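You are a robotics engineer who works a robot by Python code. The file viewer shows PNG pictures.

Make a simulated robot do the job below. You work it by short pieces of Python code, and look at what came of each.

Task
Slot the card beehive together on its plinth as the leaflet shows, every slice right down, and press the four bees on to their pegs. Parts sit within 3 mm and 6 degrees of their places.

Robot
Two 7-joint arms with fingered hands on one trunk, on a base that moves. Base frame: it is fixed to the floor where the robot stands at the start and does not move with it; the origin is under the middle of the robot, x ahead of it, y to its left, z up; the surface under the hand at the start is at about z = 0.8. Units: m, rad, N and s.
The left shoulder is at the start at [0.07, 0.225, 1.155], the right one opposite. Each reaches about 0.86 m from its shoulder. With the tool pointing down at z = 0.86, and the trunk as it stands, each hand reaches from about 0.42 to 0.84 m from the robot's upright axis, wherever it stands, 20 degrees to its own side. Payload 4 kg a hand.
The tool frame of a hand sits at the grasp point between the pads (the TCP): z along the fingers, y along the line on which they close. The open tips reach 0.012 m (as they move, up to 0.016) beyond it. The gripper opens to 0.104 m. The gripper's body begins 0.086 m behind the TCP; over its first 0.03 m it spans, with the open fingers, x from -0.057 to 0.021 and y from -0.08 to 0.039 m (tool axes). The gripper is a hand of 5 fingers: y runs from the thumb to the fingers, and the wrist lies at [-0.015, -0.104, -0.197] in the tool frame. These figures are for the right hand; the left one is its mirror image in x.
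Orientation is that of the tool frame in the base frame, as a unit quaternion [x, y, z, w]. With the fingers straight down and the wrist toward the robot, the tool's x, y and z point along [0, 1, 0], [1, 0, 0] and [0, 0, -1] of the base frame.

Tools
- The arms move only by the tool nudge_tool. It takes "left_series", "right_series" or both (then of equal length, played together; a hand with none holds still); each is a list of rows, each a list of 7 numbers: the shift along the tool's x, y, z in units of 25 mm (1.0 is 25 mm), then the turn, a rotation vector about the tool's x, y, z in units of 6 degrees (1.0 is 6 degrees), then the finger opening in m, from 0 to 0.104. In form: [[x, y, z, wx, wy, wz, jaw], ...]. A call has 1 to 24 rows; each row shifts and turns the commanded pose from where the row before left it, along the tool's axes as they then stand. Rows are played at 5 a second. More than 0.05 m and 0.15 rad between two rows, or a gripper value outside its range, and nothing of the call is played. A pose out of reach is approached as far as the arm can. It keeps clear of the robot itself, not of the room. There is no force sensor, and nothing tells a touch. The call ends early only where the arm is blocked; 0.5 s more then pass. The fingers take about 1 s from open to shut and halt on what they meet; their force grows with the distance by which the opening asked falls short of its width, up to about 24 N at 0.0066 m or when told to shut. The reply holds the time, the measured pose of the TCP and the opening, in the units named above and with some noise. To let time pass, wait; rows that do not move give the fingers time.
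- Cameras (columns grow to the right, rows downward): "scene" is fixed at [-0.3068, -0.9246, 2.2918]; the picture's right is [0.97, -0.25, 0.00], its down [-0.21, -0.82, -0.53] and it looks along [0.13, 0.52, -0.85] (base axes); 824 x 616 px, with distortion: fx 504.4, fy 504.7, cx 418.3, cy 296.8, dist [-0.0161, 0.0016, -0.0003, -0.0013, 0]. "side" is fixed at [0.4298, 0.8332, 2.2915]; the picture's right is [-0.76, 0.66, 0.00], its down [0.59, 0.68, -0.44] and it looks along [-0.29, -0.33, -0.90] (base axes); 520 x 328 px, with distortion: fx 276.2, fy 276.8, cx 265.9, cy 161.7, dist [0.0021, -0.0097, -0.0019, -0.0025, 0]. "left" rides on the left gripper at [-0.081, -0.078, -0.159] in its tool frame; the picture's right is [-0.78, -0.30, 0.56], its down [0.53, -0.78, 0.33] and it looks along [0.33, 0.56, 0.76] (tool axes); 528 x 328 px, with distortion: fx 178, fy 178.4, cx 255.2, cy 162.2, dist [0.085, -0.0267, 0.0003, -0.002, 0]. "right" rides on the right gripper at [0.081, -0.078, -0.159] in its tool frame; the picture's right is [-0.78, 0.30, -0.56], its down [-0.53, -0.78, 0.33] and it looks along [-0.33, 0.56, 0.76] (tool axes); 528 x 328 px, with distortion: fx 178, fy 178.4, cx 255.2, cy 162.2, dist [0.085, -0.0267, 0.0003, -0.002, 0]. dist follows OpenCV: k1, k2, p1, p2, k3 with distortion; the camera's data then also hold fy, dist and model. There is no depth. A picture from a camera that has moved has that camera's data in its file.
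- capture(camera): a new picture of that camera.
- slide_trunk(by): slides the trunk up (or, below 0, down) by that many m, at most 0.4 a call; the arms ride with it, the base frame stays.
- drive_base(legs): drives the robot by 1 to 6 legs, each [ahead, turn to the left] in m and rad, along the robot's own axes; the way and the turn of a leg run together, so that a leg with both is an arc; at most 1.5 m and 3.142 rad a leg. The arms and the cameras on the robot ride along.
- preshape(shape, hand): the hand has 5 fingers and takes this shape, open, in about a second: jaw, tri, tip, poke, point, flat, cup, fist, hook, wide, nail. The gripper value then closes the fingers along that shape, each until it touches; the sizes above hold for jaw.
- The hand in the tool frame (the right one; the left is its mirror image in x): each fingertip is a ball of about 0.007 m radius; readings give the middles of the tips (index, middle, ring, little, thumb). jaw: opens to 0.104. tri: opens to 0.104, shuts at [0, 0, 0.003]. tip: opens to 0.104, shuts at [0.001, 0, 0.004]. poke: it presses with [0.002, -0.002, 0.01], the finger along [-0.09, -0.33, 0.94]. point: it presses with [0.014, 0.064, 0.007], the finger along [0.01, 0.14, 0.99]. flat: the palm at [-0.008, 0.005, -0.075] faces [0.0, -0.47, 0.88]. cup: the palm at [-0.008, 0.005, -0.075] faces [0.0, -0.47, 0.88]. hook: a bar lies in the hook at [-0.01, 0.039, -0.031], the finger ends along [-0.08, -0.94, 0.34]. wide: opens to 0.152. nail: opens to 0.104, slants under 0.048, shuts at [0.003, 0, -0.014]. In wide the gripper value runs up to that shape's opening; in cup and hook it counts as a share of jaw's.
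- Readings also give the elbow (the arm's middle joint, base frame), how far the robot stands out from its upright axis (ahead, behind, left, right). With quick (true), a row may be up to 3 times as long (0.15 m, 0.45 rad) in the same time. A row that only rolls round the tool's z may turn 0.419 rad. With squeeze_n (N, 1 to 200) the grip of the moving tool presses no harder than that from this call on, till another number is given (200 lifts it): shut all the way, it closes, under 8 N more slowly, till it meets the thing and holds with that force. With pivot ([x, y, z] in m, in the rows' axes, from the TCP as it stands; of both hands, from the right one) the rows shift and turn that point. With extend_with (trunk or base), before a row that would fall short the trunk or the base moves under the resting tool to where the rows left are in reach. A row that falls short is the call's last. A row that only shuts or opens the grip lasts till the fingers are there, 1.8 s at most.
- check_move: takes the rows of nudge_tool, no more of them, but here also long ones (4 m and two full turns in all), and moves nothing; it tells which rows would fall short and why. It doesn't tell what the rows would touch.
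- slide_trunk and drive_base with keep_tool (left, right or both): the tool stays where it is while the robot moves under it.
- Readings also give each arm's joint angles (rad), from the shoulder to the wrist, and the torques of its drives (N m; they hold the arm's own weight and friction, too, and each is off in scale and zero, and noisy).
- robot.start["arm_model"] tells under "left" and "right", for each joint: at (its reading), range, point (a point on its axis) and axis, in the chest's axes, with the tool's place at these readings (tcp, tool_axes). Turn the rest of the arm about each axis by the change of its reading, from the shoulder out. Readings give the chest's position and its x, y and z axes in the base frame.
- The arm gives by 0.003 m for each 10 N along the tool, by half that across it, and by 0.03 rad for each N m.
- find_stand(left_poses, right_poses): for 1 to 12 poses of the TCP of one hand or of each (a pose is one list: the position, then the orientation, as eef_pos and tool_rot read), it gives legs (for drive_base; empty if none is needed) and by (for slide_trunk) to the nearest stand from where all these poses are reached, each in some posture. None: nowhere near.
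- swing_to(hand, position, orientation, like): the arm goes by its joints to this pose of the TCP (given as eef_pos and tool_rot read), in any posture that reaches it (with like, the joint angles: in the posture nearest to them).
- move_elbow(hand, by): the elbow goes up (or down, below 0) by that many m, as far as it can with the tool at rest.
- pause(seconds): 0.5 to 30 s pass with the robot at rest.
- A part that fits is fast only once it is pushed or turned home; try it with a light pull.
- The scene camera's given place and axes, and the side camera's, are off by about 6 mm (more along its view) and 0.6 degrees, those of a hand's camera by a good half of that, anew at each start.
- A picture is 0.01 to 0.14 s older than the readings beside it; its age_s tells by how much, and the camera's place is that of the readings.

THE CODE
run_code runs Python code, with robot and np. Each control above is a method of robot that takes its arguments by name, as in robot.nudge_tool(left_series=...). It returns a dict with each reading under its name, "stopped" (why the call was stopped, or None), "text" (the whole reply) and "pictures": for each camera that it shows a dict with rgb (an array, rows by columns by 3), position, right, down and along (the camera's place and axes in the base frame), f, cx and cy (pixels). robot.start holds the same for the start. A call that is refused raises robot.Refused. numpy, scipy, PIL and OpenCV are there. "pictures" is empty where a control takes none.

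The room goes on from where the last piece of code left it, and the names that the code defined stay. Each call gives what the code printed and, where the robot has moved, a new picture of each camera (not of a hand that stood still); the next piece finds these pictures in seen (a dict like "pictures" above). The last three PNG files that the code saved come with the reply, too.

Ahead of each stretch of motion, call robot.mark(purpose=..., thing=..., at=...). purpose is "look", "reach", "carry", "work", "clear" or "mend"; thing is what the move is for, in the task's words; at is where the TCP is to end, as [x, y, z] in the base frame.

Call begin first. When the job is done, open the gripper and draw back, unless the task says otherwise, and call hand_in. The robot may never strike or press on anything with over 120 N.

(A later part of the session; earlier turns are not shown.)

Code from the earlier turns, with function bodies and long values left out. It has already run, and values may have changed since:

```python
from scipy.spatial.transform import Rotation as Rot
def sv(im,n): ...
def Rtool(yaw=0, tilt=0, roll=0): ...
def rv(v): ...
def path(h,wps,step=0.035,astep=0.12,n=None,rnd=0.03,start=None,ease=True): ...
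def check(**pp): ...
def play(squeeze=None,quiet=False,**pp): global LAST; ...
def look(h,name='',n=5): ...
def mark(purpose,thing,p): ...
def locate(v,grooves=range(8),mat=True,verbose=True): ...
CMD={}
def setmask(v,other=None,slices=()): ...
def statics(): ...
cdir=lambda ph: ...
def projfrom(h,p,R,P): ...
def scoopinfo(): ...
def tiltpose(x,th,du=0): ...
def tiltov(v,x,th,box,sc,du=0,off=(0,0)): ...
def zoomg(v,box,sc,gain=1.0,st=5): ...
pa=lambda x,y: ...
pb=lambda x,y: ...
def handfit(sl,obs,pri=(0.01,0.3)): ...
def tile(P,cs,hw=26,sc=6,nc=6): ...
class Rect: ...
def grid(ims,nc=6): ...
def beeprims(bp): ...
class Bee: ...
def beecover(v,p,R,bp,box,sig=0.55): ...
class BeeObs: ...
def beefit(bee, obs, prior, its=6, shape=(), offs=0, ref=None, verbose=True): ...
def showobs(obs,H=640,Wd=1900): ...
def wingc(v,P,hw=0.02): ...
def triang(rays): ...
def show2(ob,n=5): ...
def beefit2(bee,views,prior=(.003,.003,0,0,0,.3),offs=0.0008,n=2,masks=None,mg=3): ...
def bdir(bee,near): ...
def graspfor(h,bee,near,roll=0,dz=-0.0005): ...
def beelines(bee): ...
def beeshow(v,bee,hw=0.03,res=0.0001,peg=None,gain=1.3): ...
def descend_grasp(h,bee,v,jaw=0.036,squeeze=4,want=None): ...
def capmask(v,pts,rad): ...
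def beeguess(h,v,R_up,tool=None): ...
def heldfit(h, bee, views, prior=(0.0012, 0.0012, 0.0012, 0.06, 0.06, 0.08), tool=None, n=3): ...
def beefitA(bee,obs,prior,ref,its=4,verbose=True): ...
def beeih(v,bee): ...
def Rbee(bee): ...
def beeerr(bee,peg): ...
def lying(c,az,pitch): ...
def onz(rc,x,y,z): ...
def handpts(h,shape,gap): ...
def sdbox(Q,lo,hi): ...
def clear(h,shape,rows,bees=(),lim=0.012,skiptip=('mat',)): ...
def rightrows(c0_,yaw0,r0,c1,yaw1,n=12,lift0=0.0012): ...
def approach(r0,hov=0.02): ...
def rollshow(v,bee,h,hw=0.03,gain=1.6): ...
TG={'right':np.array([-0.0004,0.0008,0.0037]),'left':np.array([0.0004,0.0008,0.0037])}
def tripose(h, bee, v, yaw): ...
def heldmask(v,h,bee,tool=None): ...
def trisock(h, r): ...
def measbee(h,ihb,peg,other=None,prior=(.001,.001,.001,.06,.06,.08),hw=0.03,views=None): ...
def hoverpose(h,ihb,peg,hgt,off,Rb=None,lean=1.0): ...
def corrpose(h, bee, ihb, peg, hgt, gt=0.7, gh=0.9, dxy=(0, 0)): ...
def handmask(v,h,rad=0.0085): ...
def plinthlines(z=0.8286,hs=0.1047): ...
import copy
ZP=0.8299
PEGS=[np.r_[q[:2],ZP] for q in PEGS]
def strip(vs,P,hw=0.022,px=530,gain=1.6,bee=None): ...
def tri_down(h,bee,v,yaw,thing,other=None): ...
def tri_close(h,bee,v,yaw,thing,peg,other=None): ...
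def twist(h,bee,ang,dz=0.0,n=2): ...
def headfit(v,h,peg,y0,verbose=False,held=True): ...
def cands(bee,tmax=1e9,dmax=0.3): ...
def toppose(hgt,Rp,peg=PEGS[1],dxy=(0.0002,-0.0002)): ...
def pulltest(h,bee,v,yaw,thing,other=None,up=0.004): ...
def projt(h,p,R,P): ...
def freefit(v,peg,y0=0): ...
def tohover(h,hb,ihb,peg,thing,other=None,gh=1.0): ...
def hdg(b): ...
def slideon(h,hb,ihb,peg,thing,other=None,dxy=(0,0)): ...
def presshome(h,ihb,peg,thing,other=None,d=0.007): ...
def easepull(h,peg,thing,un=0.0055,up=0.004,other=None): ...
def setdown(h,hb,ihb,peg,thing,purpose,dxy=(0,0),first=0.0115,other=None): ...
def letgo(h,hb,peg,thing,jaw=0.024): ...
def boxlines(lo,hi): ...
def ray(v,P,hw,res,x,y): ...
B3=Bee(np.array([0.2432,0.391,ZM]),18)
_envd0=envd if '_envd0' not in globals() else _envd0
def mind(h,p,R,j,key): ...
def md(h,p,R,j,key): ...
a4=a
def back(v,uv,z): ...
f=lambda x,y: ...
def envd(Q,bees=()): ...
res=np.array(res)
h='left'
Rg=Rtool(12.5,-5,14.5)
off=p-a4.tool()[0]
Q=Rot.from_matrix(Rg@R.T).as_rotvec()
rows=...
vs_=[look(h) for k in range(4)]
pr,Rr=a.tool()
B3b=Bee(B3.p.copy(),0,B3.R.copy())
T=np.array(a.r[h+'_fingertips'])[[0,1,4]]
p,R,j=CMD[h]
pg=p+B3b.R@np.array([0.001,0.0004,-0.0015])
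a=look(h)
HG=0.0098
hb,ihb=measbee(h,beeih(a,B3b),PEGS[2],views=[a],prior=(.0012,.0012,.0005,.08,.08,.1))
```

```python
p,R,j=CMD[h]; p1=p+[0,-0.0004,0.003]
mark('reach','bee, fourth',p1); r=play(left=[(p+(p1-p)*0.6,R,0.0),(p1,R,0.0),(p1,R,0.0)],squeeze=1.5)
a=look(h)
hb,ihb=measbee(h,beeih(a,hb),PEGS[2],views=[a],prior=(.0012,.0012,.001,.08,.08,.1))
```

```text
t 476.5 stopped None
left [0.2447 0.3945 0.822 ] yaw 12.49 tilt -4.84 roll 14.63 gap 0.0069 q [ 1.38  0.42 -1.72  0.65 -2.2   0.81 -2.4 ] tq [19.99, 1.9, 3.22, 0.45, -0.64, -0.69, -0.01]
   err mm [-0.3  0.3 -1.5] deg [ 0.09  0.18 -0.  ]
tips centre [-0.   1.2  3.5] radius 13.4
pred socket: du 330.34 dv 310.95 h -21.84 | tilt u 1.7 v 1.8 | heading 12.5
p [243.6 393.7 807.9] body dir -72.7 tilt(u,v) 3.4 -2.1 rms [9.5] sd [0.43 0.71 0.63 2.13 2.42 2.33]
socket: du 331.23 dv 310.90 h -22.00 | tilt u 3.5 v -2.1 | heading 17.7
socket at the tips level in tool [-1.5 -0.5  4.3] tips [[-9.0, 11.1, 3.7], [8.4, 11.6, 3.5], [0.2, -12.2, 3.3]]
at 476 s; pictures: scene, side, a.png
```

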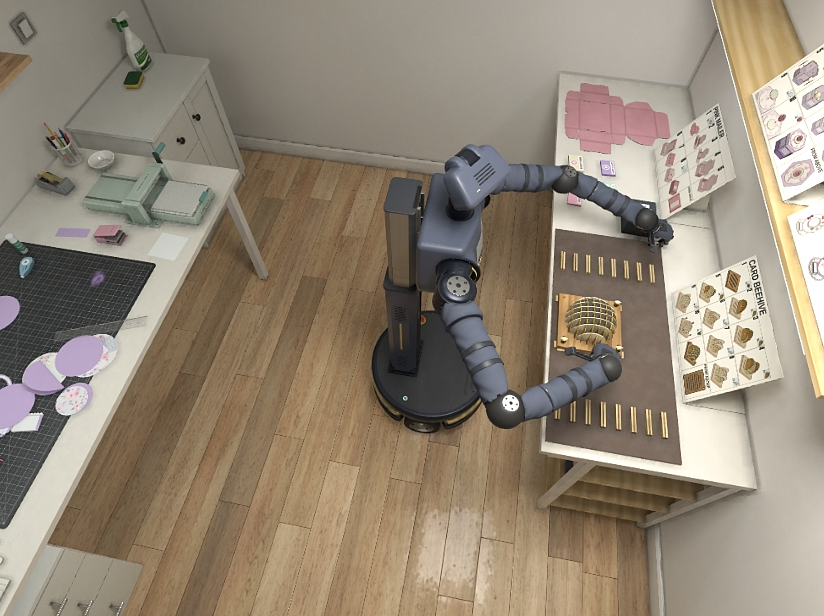

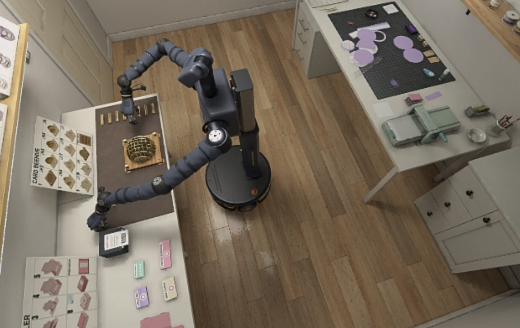

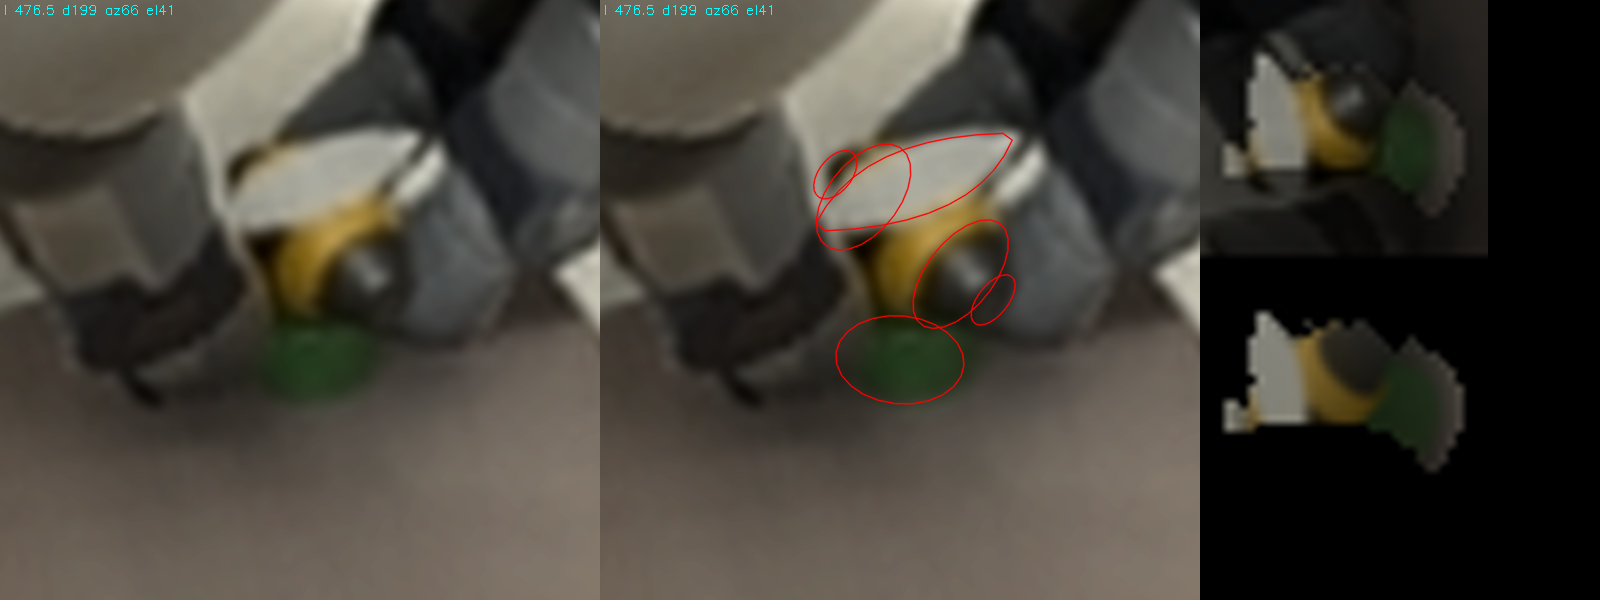

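```python
p,R,j=CMD[h]; p1=p+[-0.008,-0.022,0.022]
rows=[(p+[0,-0.001,0.004],R,0.0),(p+[-0.001,-0.005,0.011],R,0.0),(p+[-0.004,-0.013,0.018],R,0.0),(p1,R,0.0)]
clear(h,'tri',rows); mark('carry','bee, fourth',PEGS[2]+[0,0,0.013]); r=play(left=rows,squeeze=1.5)
a=look(h)
hb,ihb=measbee(h,ihb,PEGS[2],views=[a],prior=(.0015,.0015,.001,.1,.1,.15))
hb,ihb=measbee(h,ihb,PEGS[2],views=[a],prior=(.001,.001,.0007,.08,.08,.1))
```

```text
clearance mm: {('printer', 'curled'): (8.9, 0)}
t 477.8 stopped None
left [0.2377 0.3715 0.8448] yaw 12.49 tilt -4.84 roll 14.63 gap 0.0062 q [ 1.43  0.46 -1.74  0.8  -2.24  0.9  -2.31] tq [20.09, 1.25, 4.47, 0.7, -0.63, -0.56, -0.14]
   err mm [ 0.7 -0.8 -0.7] deg [ 0.09  0.18 -0.  ]
tips centre [-1.   0.9  4. ] radius 13.1
pred socket: du 324.69 dv 288.07 h 0.59 | tilt u 3.4 v -2.1 | heading 17.7
p [238.2 371.4 830.5] body dir -77.6 tilt(u,v) 3.2 -4.8 rms [12.3] sd [0.45 0.76 0.63 1.58 2.35 2.65]
socket: du 325.93 dv 288.54 h 0.63 | tilt u 3.3 v -4.8 | heading 12.9
socket at the tips level in tool [-1.8  0.7  4.3] tips [[-9.4, 10.9, 4.6], [8.3, 10.1, 4.0], [0.2, -12.2, 3.3]]
tips centre [-1.   0.9  4. ] radius 13.1
pred socket: du 325.93 dv 288.54 h 0.63 | tilt u 3.3 v -4.8 | heading 12.9
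p [238.3 371.4 830.7] body dir -77.8 tilt(u,v) 2.9 -5.1 rms [12.4] sd [0.36 0.58 0.5  1.51 2.28 2.39]
socket: du 326.03 dv 288.51 h 0.77 | tilt u 2.9 v -5.0 | heading 12.6
socket at the tips level in tool [-1.8  0.7  4.2] tips [[-9.4, 10.9, 4.6], [8.3, 10.1, 4.0], [0.2, -12.2, 3.3]]
at 478 s; pictures: scene, left, side, a.png
```

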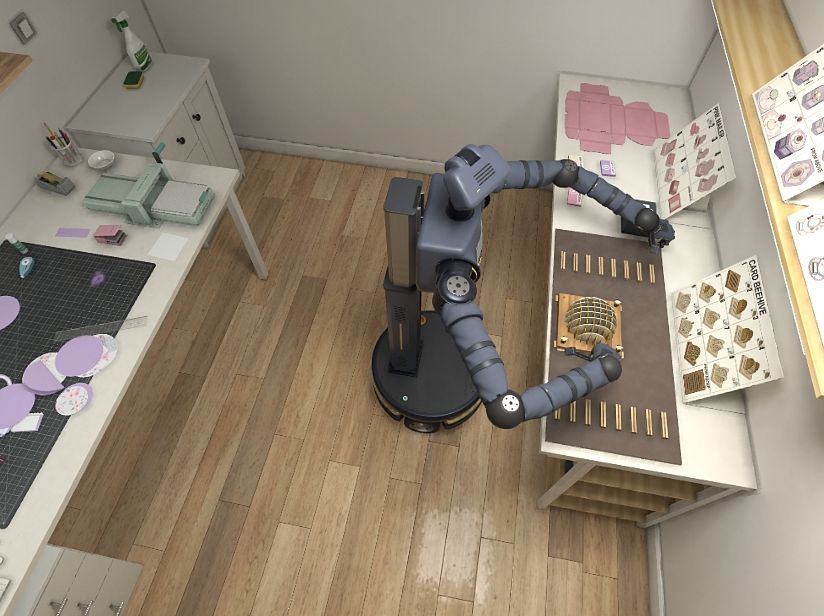

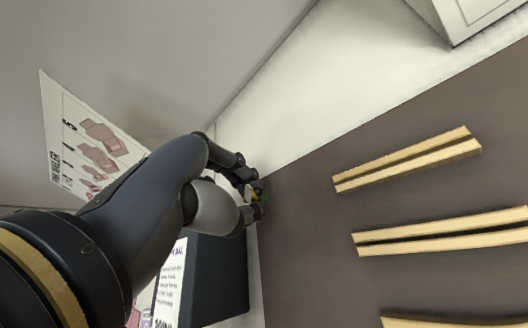

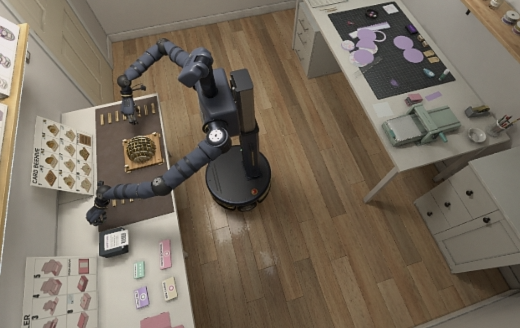

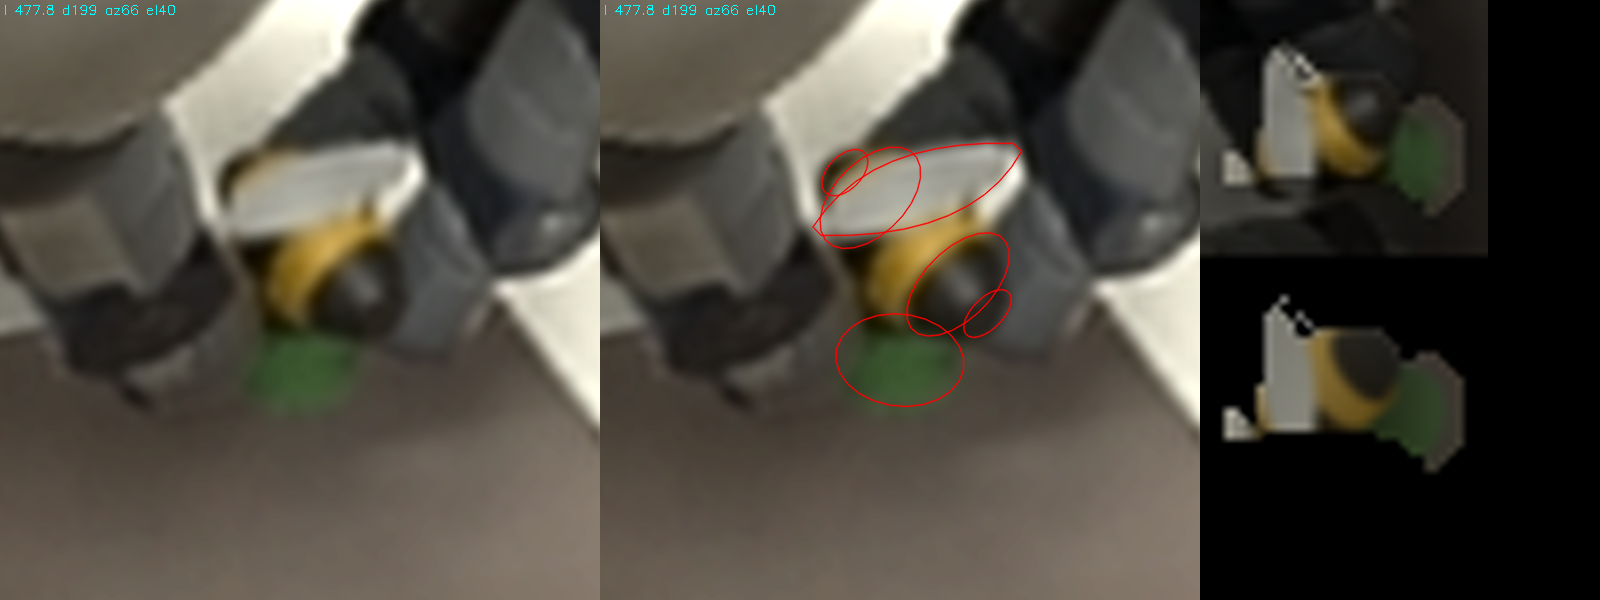

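```python
p,R,j=CMD[h]; off=np.array([-0.001,0.0005,0.0003])
ph,Rh=hoverpose('left',ihb,PEGS[2],0.0125,off); print(ph,Rot.from_matrix(Rtool(0,0,0).T@Rh).as_rotvec(degrees=True))
pw=ph+[0.002,0.016,0.002]
wps=[(np.array([0.2,0.32,0.855]),R,0.0),(np.array([-0.055,0.155,0.86]),Rh,0.0),(pw,Rh,0.0)]
rows=path('left',wps,step=0.033,rnd=0.03)
print(len(rows),check(left=rows)['text'][:30]); clear('left','tri',[(q[0],q[1],0.009) for q in rows+[(ph,Rh),(ph-[0,0,0.0125],Rh)]],bees=[PEGS[3]])
r=play(left=rows,squeeze=1.5)
hb,ihb=measbee('left',ihb,PEGS[2],other='right',prior=(.0012,.0012,.001,.08,.08,.12))
```

```text
[-0.0922  0.087   0.8568] [-6.5848  9.0365 -0.8259]
every row is in reach
left fingertips at the last pose, as now bent (base frame): [[0.437, -0.135, 0.854], [0.443, -0.119, 0.857], [0.424, -0.104, 0.919], [0.426, -0.093, 0.927], [0.419, -0.117, 0.855]]
17 every row is in reach
left fin
clearance mm: {('plinth', 'tip'): (4.3, 18)}
t 481.7 stopped None
left [-0.0897  0.1004  0.8579] yaw 0.54 tilt -6.47 roll 9.22 gap 0.0062 q [ 1.45  0.42 -1.86  2.2  -2.56  1.72 -1.33] tq [13.18, 0.62, 5.4, 2.76, -0.85, -0.06, -0.14]
   err mm [ 0.6 -2.6 -0.9] deg [0.19 0.15 0.26]
locate  left 26 rms 0.24 [ 0.79 -0.77  0.39 -0.51 -0.26 -0.31]
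locate  right 20 rms 0.28 [ 0.    0.    0.19  0.18 -0.19 -1.28]
tips centre [-1.   0.9  4. ] radius 13.1
pred socket: du 1.52 dv 13.16 h 14.38 | tilt u 0.1 v -0.2 | heading 0.3
p [-88.1  97.8 845.3] body dir 85.7 tilt(u,v) -2.9 -1.9 rms [12.5, 10.6] sd [0.33 0.36 0.36 1.34 1.77 1.72]
socket: du 1.84 dv 12.40 h 15.37 | tilt u -2.9 v -1.9 | heading -3.8
socket at the tips level in tool [-2.7  0.6  3. ] tips [[-9.4, 10.9, 4.6], [8.3, 10.1, 4.0], [0.2, -12.2, 3.3]]
at 482 s; pictures: scene, left, side, a.png
```

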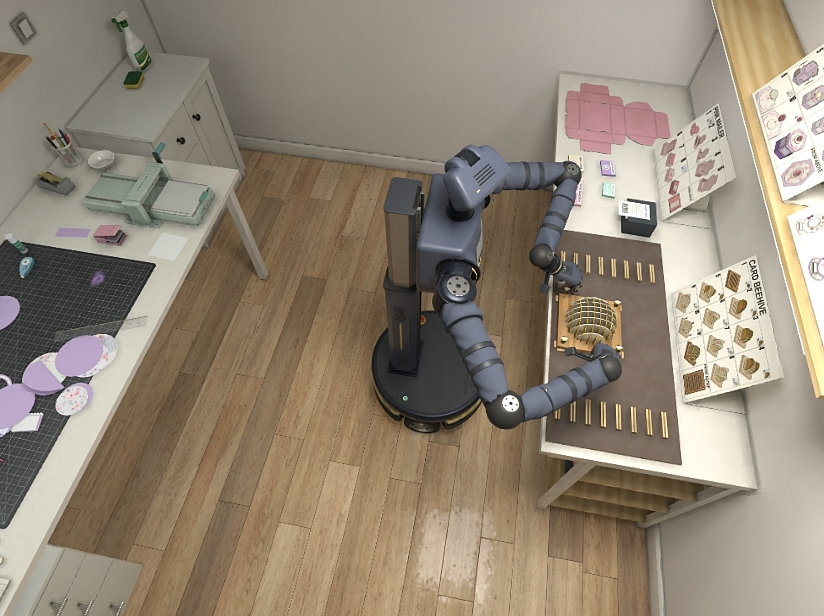

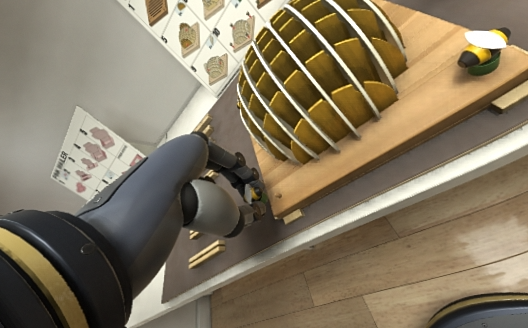

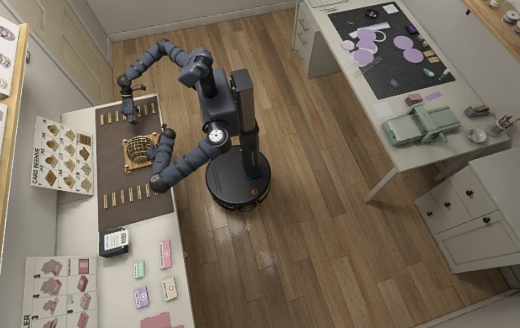

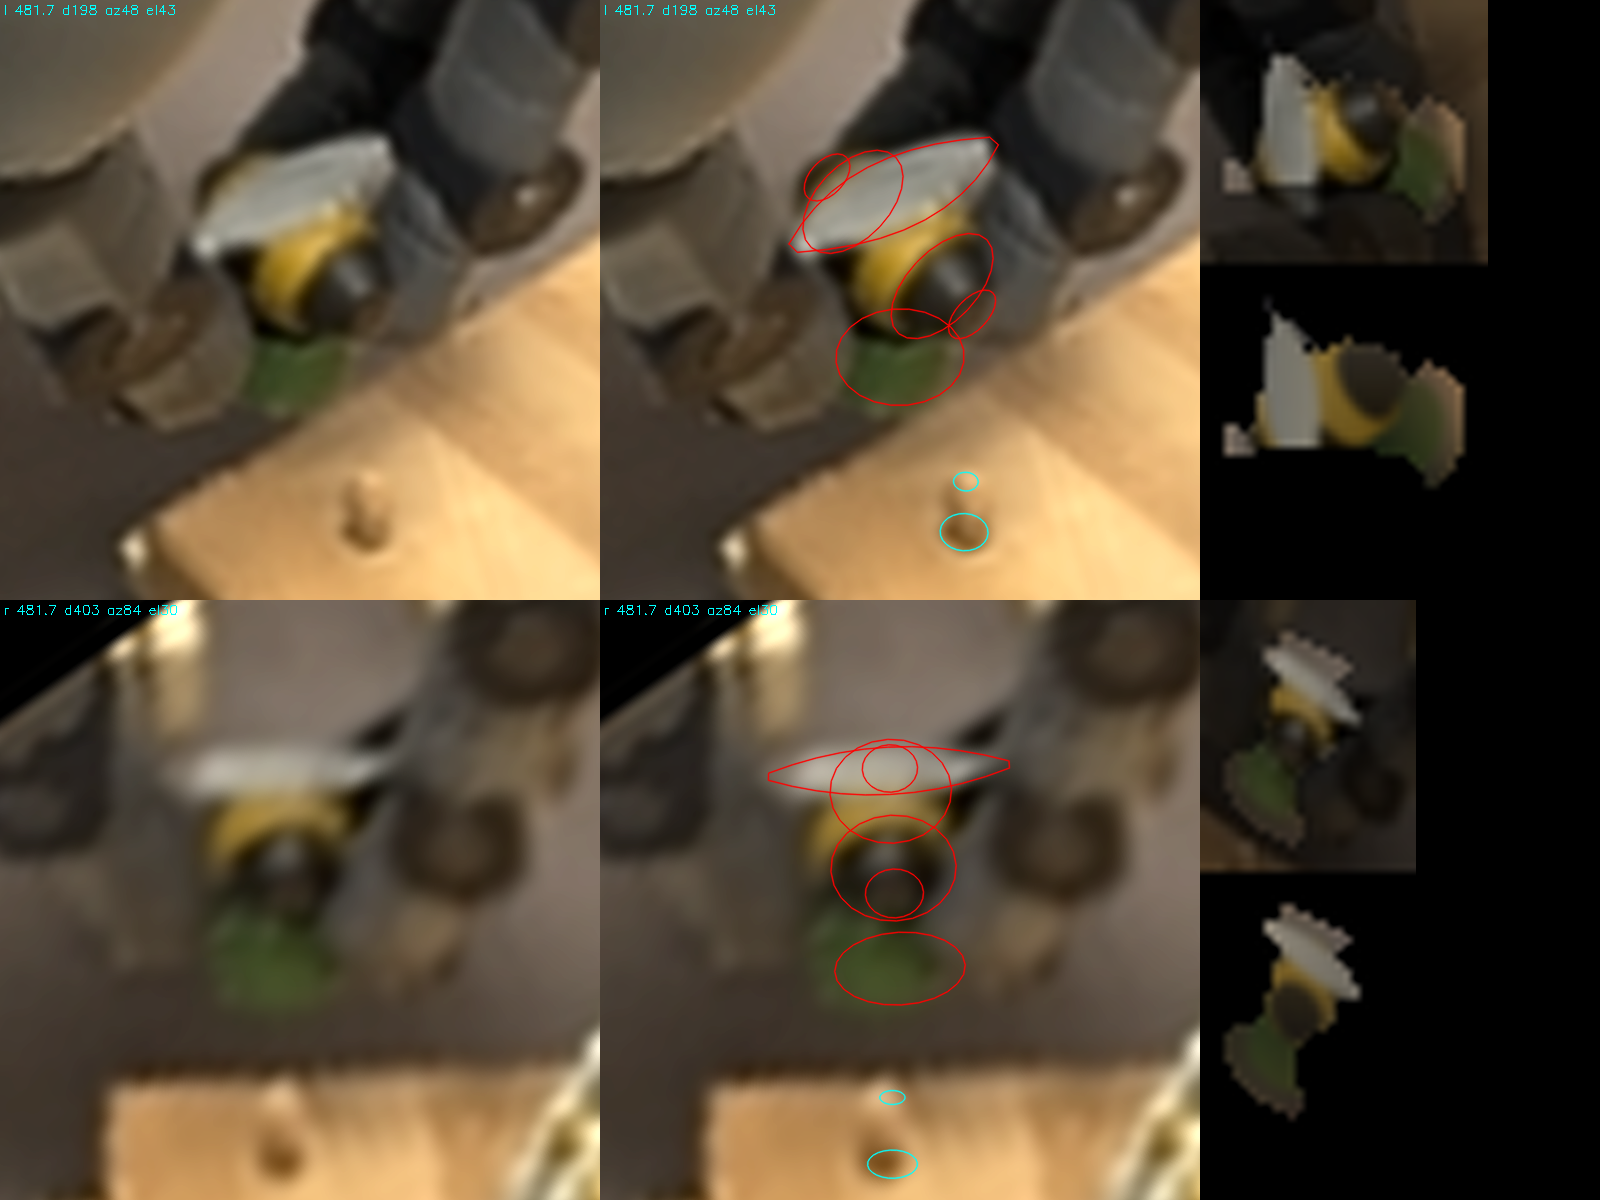

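```python
hb,ihb=measbee('left',ihb,PEGS[2],views=[hb.views[0]],prior=(.001,.001,.001,.08,.08,.12))
hb,ihb=tohover('left',hb,ihb,PEGS[2],'bee, fourth')
b=look('right'); setmask(b,slices=statics()); locate(b); sv(beeshow(b,hb,hw=0.025,res=0.0000625,peg=PEGS[2],gain=1.6),'b.png')
```

```text
tips centre [-1.   0.9  4. ] radius 13.1
pred socket: du 1.84 dv 12.40 h 15.37 | tilt u -2.9 v -1.9 | heading -3.8
p [-88.1  97.9 845.3] body dir 86.3 tilt(u,v) -2.7 -2.1 rms [12.6] sd [0.49 0.55 0.62 1.42 1.92 1.81]
socket: du 1.77 dv 12.51 h 15.36 | tilt u -2.7 v -2.2 | heading -3.2
socket at the tips level in tool [-2.6  0.6  3.1] tips [[-9.4, 10.9, 4.6], [8.3, 10.1, 4.0], [0.2, -12.2, 3.3]]
t 482.6 stopped None
left [-0.0915  0.0896  0.8536] yaw 3.76 tilt -4.59 roll 7.58 gap 0.0062 q [ 1.48  0.37 -1.88  2.16 -2.48  1.7  -1.25] tq [13.03, -0.57, 5.42, 2.53, -0.98, 0.22, -0.05]
   err mm [ 0.3 -1.1 -0.3] deg [0.04 0.13 0.02]
locate  left 27 rms 0.41 [ 0.41 -1.13  0.6  -1.03 -0.49 -0.39]
tips centre [-1.   0.9  4. ] radius 13.1
pred socket: du -0.25 dv 0.68 h 11.50 | tilt u -0.7 v -0.4 | heading -0.3
p [-90.3  85.9 841.4] body dir -89.0 tilt(u,v) -1.0 -0.1 rms [12.7] sd [0.38 0.44 0.49 1.47 1.7  1.72]
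socket: du -0.33 dv 0.54 h 11.53 | tilt u -1.0 v -0.1 | heading 1.5
socket at the tips level in tool [-2.7  0.5  3. ] tips [[-9.4, 10.9, 4.6], [8.3, 10.1, 4.0], [0.2, -12.2, 3.3]]
locate  right 19 rms 0.32 [ 0.02  0.    0.24  0.23 -0.24 -1.21]
at 483 s; pictures: scene, left, side, a.png, b.png
```

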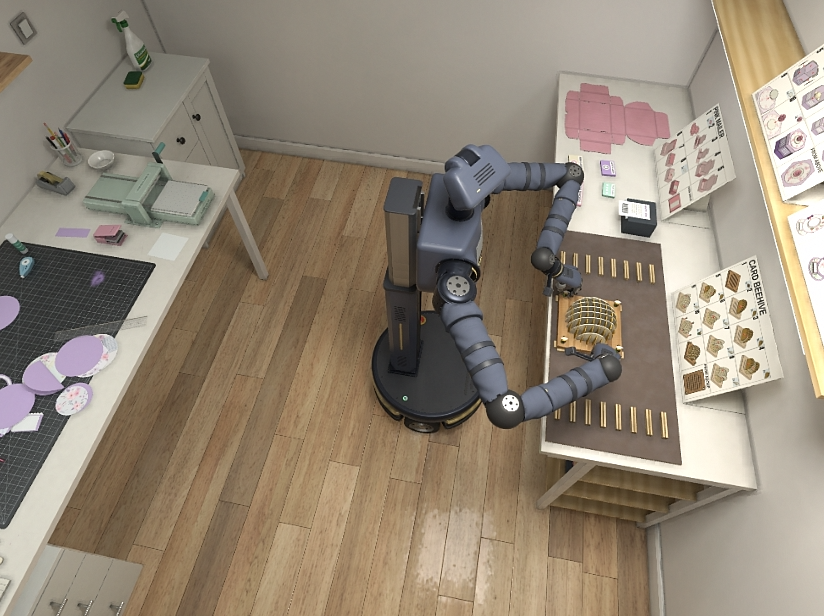

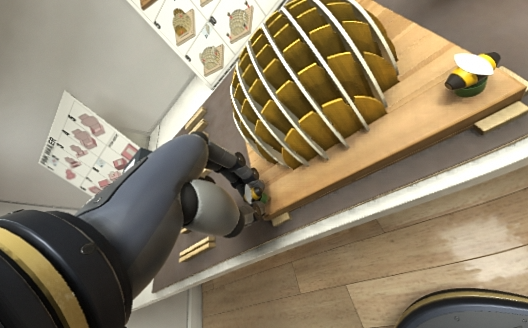

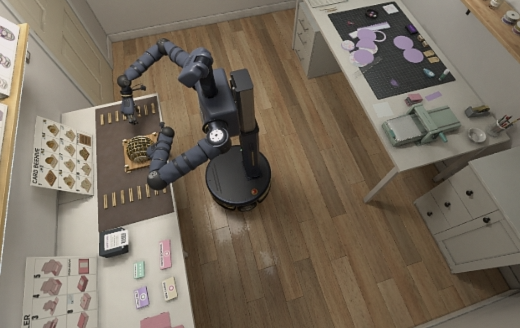

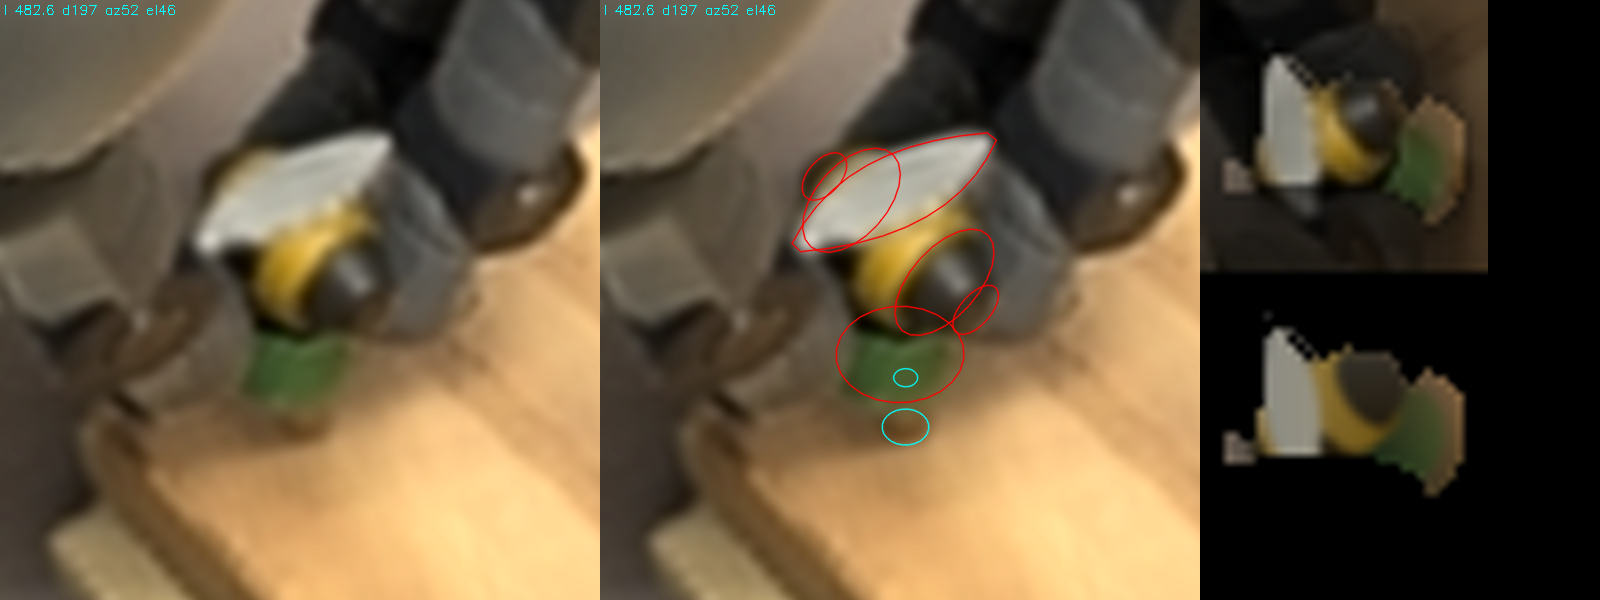

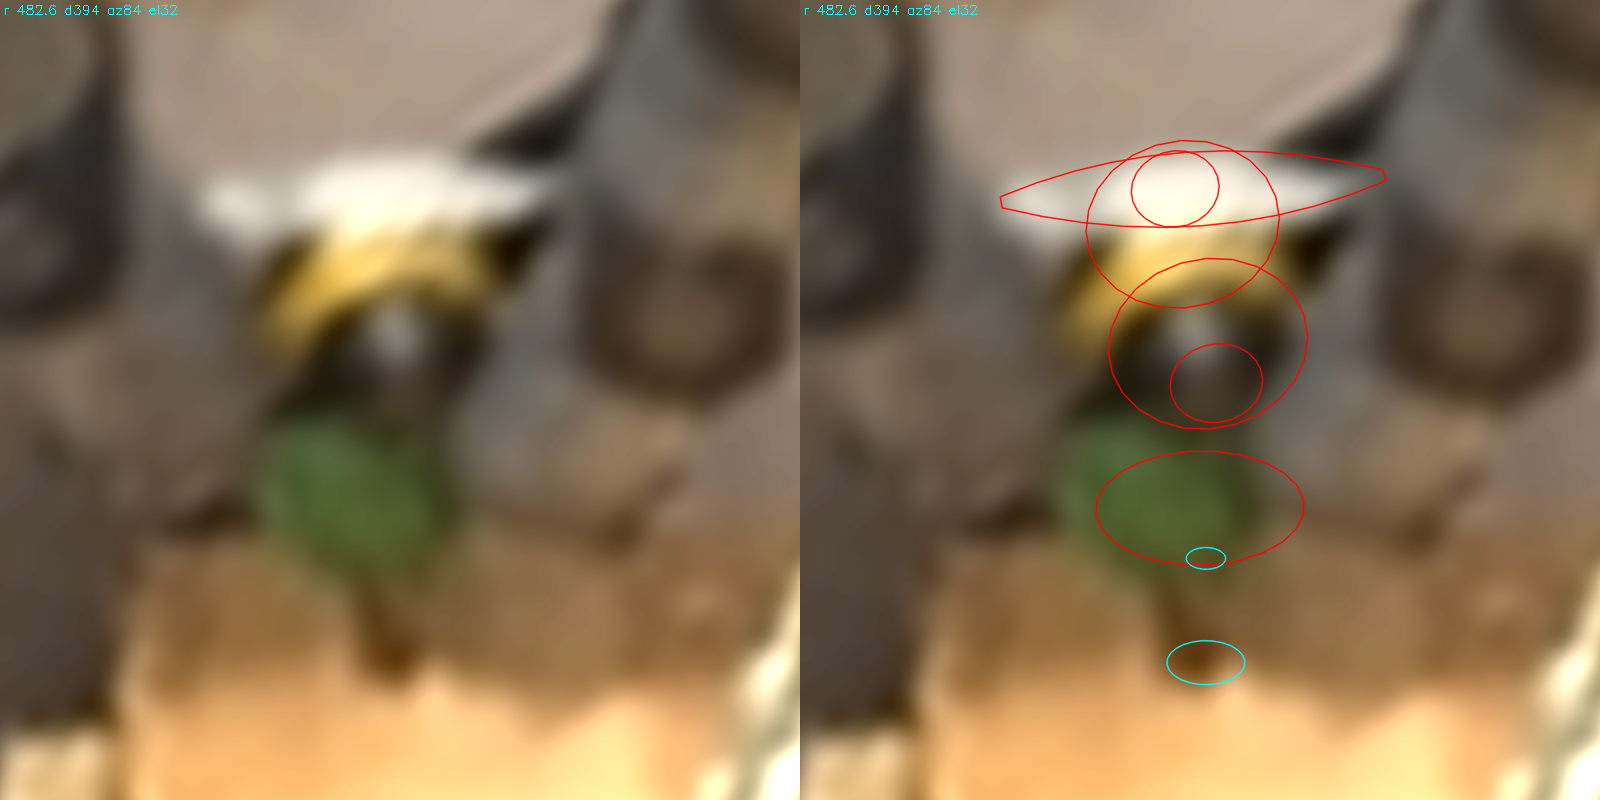

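```python
hc=copy.copy(hb); hc.p=hb.p+[-0.0014,-0.0005,-0.0004]; hc.R=rv(np.array([0,np.radians(4.5),0]))@hb.R; beeerr(hc,PEGS[2]); ihc=beeih(hb.views[0],hc)
p1,R1=corrpose('left',hc,ihc,PEGS[2],0.0098,gt=0.85,gh=0.8)
rows=[(p1+[0,0,-d],R1,0.0) for d in (0,0.002,0.004,0.006)]
clear('left','tri',[(q[0],q[1],0.009) for q in rows],lim=0.015)
mark('carry','bee, fourth',rows[-1][0]); r=play(left=rows,squeeze=1.5)
hb,ihb=measbee('left',ihc,PEGS[2],prior=(.001,.001,.001,.03,.03,.1))
b=look('right'); setmask(b,slices=statics()); locate(b); sv(beeshow(b,hb,hw=0.025,res=0.0000625,peg=PEGS[2],gain=1.6),'b.png')
```

```text
socket: du -1.73 dv 0.03 h 11.13 | tilt u 3.5 v -0.0 | heading 1.5
clearance mm: {('plinth', 'tip'): (6.4, 3)}
t 483.8 stopped None
left [-0.09    0.0886  0.8477] yaw 2.91 tilt -7.46 roll 7.42 gap 0.0062 q [ 1.51  0.34 -1.97  2.16 -2.54  1.68 -1.18] tq [13.69, 0.47, 5.4, 2.3, -0.95, 0.23, -0.06]
   err mm [ 0.7 -2.1  1.1] deg [0.13 0.21 0.33]
locate  left 24 rms 0.31 [ 0.71 -0.48  0.44 -0.5  -0.34 -0.21]
tips centre [-1.   0.9  4. ] radius 13.1
pred socket: du 0.09 dv -0.63 h 4.21 | tilt u 0.5 v -0.2 | heading 0.6
p [-89.7  85.1 834.5] body dir -88.7 tilt(u,v) -0.2 1.0 rms [12.1] sd [0.45 0.54 0.64 1.2  1.33 1.56]
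socket: du 0.27 dv -0.25 h 4.63 | tilt u -0.2 v 1.0 | heading 1.7
socket at the tips level in tool [-2.5 -0.1  3. ] tips [[-9.4, 10.9, 4.6], [8.3, 10.1, 4.0], [0.2, -12.2, 3.3]]
locate  right 19 rms 0.25 [ 0.04  0.    0.22  0.23 -0.25 -0.96]
at 484 s; pictures: scene, left, side, a.png, b.png
```

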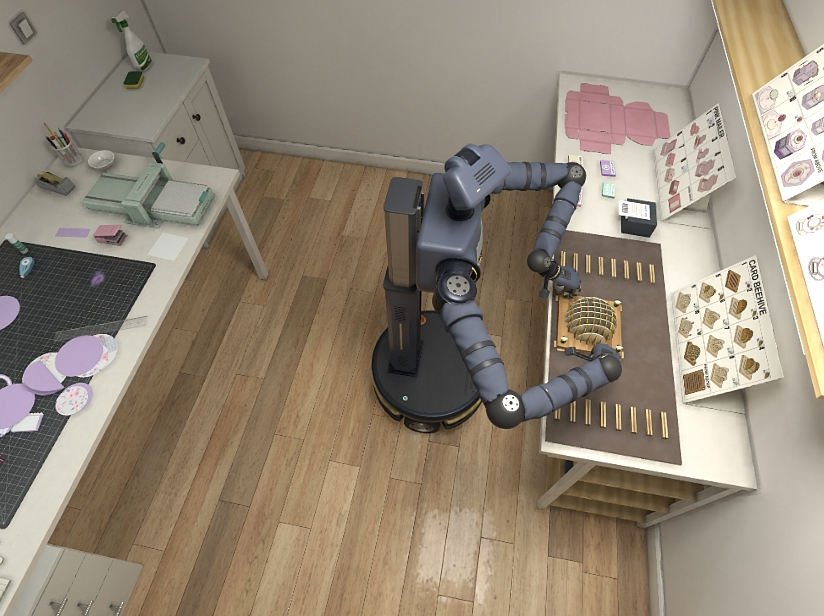

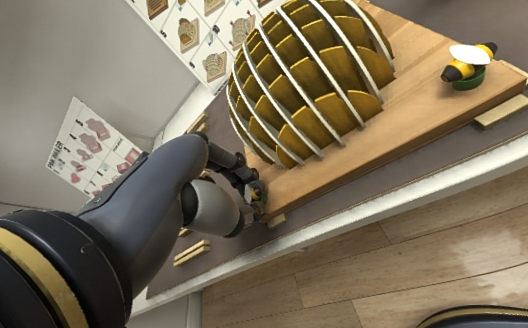

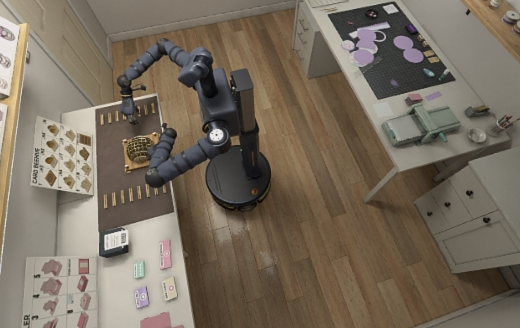

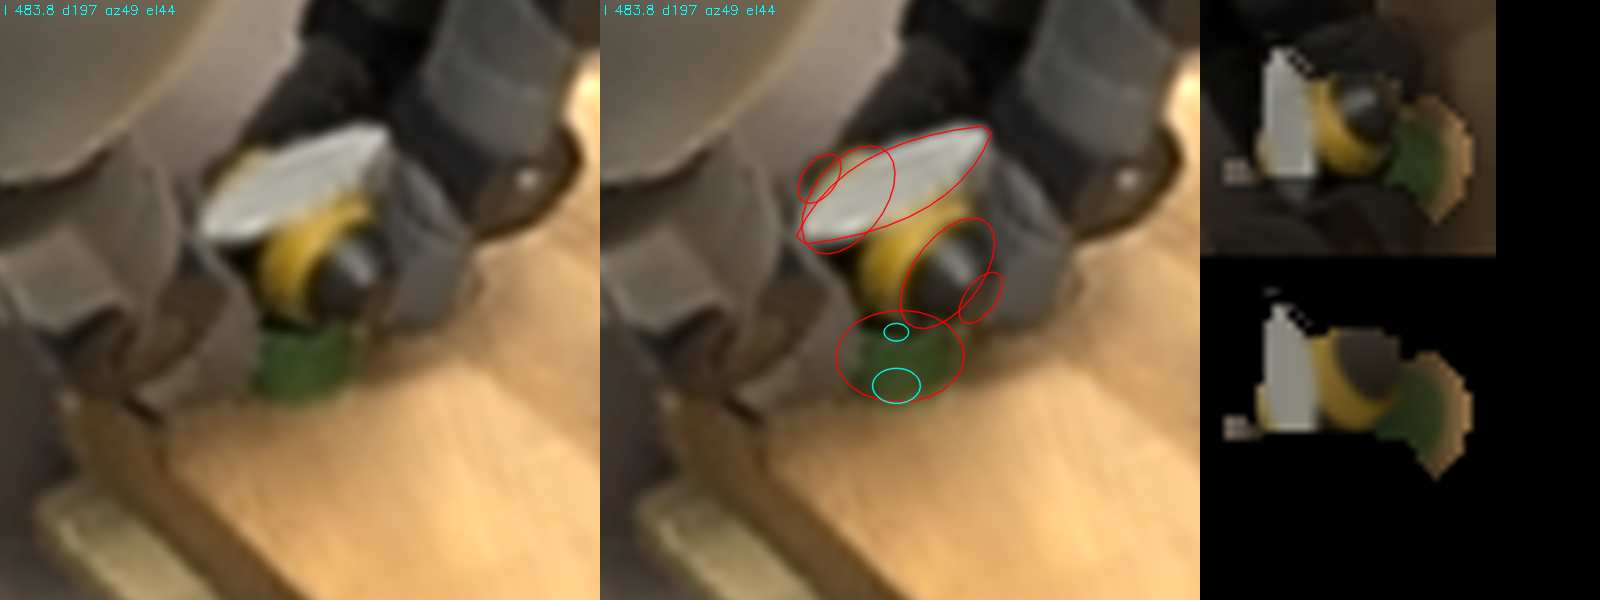

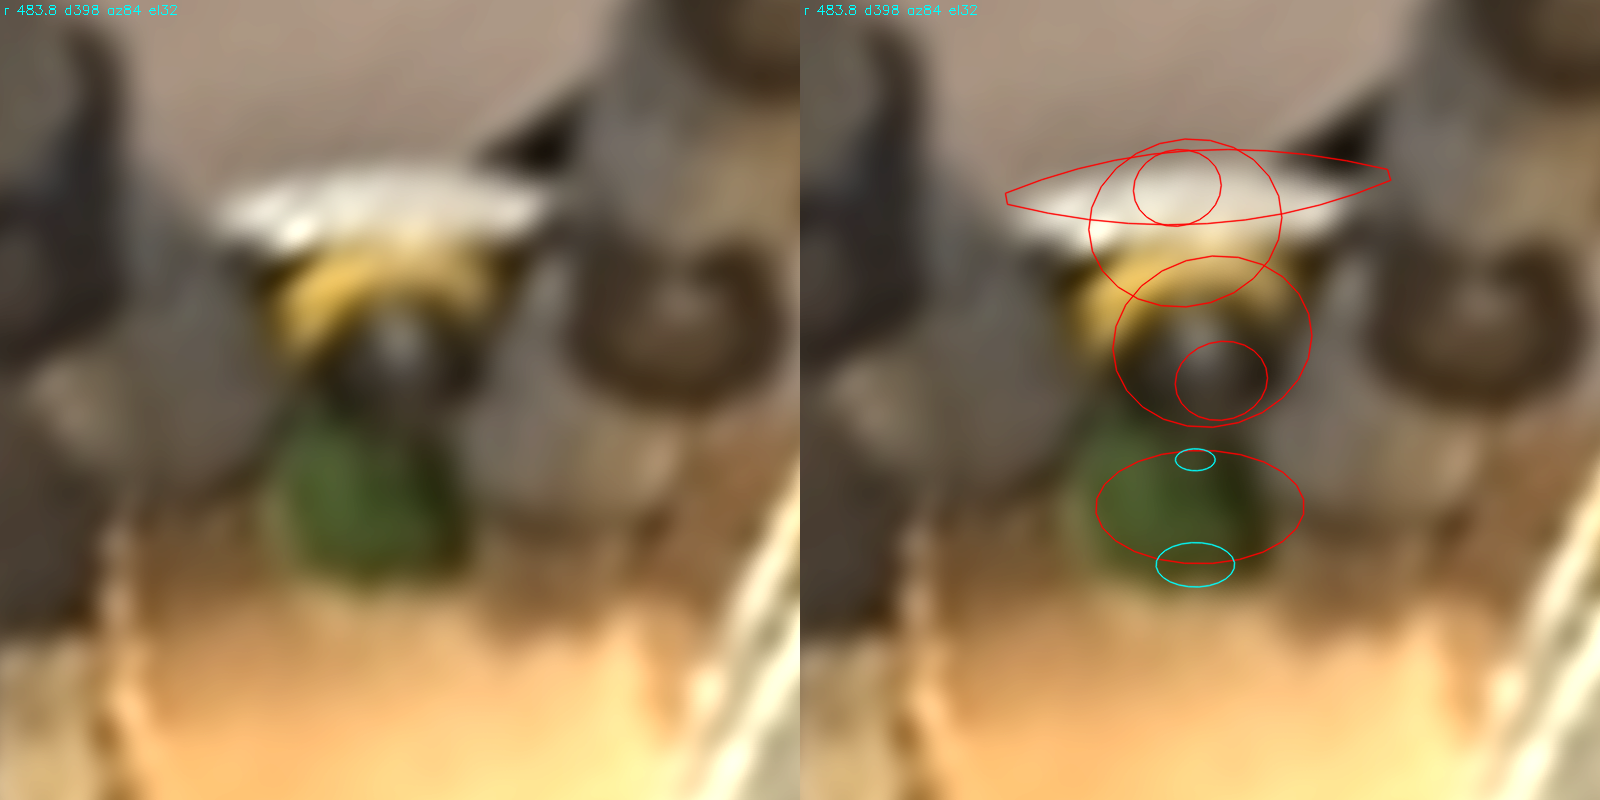

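```python
p,R,j=CMD['left']
hc=copy.copy(hb); hc.p=hb.p+[-0.0004,0,-0.0003]; hc.R=rv(np.array([0,np.radians(1.5),0]))@hb.R
p1,R1=corrpose('left',hc,ihb,PEGS[2],0.0003,gt=0.7,gh=0.6); Q=Rot.from_matrix(R1@R.T).as_rotvec()
rows=[(p+(p1-p)*f_,rv(Q*min(1,f_*1.5))@R,0.0) for f_ in (0.35,0.7,1)]
mark('work','bee, fourth',p1); r=play(left=rows,squeeze=1.5)
hb,ihb=measbee('left',ihb,PEGS[2],prior=(.001,.001,.001,.04,.04,.15)); bb=headfit(hb.views[0],'left',PEGS[2],0)
b=look('right'); setmask(b,slices=statics()); locate(b); bs4=[b]
if abs(hdg(hb)+hdg(bb))/2<2.8 and hb.p[2]-ZP<0.0025:
    hb,ihb,bb=presshome('left',ihb,PEGS[2],'bee, fourth',d=0.0065); b=look('right'); setmask(b,slices=statics()); locate(b); bs4.append(b)
s4=Bee(PEGS[2]+[-0.001,0,0],-0.44); sv(strip(bs4,s4.p+[0,0,0.01],bee=s4,px=700),'b.png')
```

```text
t 484.6 stopped None
left [-0.091   0.0882  0.8453] yaw 1.77 tilt -8.54 roll 7.98 gap 0.0066 q [ 1.51  0.33 -1.99  2.17 -2.56  1.68 -1.18] tq [12.24, 0.68, 3.67, 1.87, -0.53, 0.12, -0.1]
   err mm [-0.2 -2.6  2.7] deg [0.03 0.1  0.33]
locate  left 23 rms 0.32 [ 0.91 -0.3   0.49 -0.25 -0.39 -0.37]
tips centre [-1.   0.9  4. ] radius 13.1
pred socket: du 0.48 dv -0.24 h 1.82 | tilt u -1.2 v 0.5 | heading 0.7
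p [-89.3  85.2 831.9] body dir -88.6 tilt(u,v) -1.4 0.6 rms [10.6] sd [0.51 0.52 0.62 1.3  1.51 1.84]
socket: du 0.66 dv -0.21 h 2.04 | tilt u -1.4 v 0.6 | heading 1.9
socket at the tips level in tool [-2.5  0.1  2.8] tips [[-9.4, 10.9, 4.6], [8.3, 10.1, 4.0], [0.2, -12.2, 3.3]]
t 484.6 du 1.82 dv 1.79 heading 2.8 rms 10.6
locate  right 18 rms 0.30 [ 0.25  0.    0.3   0.36 -0.48 -0.8 ]
t 485.8 stopped None
left [-0.0921  0.0865  0.8439] yaw 1.63 tilt -8.46 roll 7.89 gap 0.0058 q [ 1.51  0.33 -1.99  2.16 -2.57  1.68 -1.18] tq [9.01, 2.15, 0.41, 0.14, 0.5, -0.33, -0.26]
   err mm [-1.4 -4.4  7.8] deg [-0.06  0.17  0.17]
locate  left 23 rms 0.40 [ 1.44 -0.08  0.56 -0.14 -0.5  -0.25]
tips centre [-1.3  1.   3.9] radius 11.6
pred socket: du -0.72 dv -1.59 h 1.52 | tilt u -1.4 v 0.6 | heading 1.8
p [-90.2  84.5 832.4] body dir -89.3 tilt(u,v) -3.0 -1.6 rms [10.6] sd [0.52 0.53 0.66 1.18 1.4  1.57]
socket: du -0.20 dv -0.91 h 2.55 | tilt u -3.0 v -1.7 | heading 1.2
socket at the tips level in tool [-2.1  0.5  1.9] tips [[-9.1, 9.6, 3.9], [8.4, 7.3, 4.6], [1.4, -10.3, 3.1]]
t 485.8 du 0.85 dv 0.62 heading 2.4 rms 11.0
locate  right 18 rms 0.24 [-0.23  0.    0.22  0.28 -0.13 -0.12]
at 486 s; pictures: scene, left, side, a.png, b.png
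```

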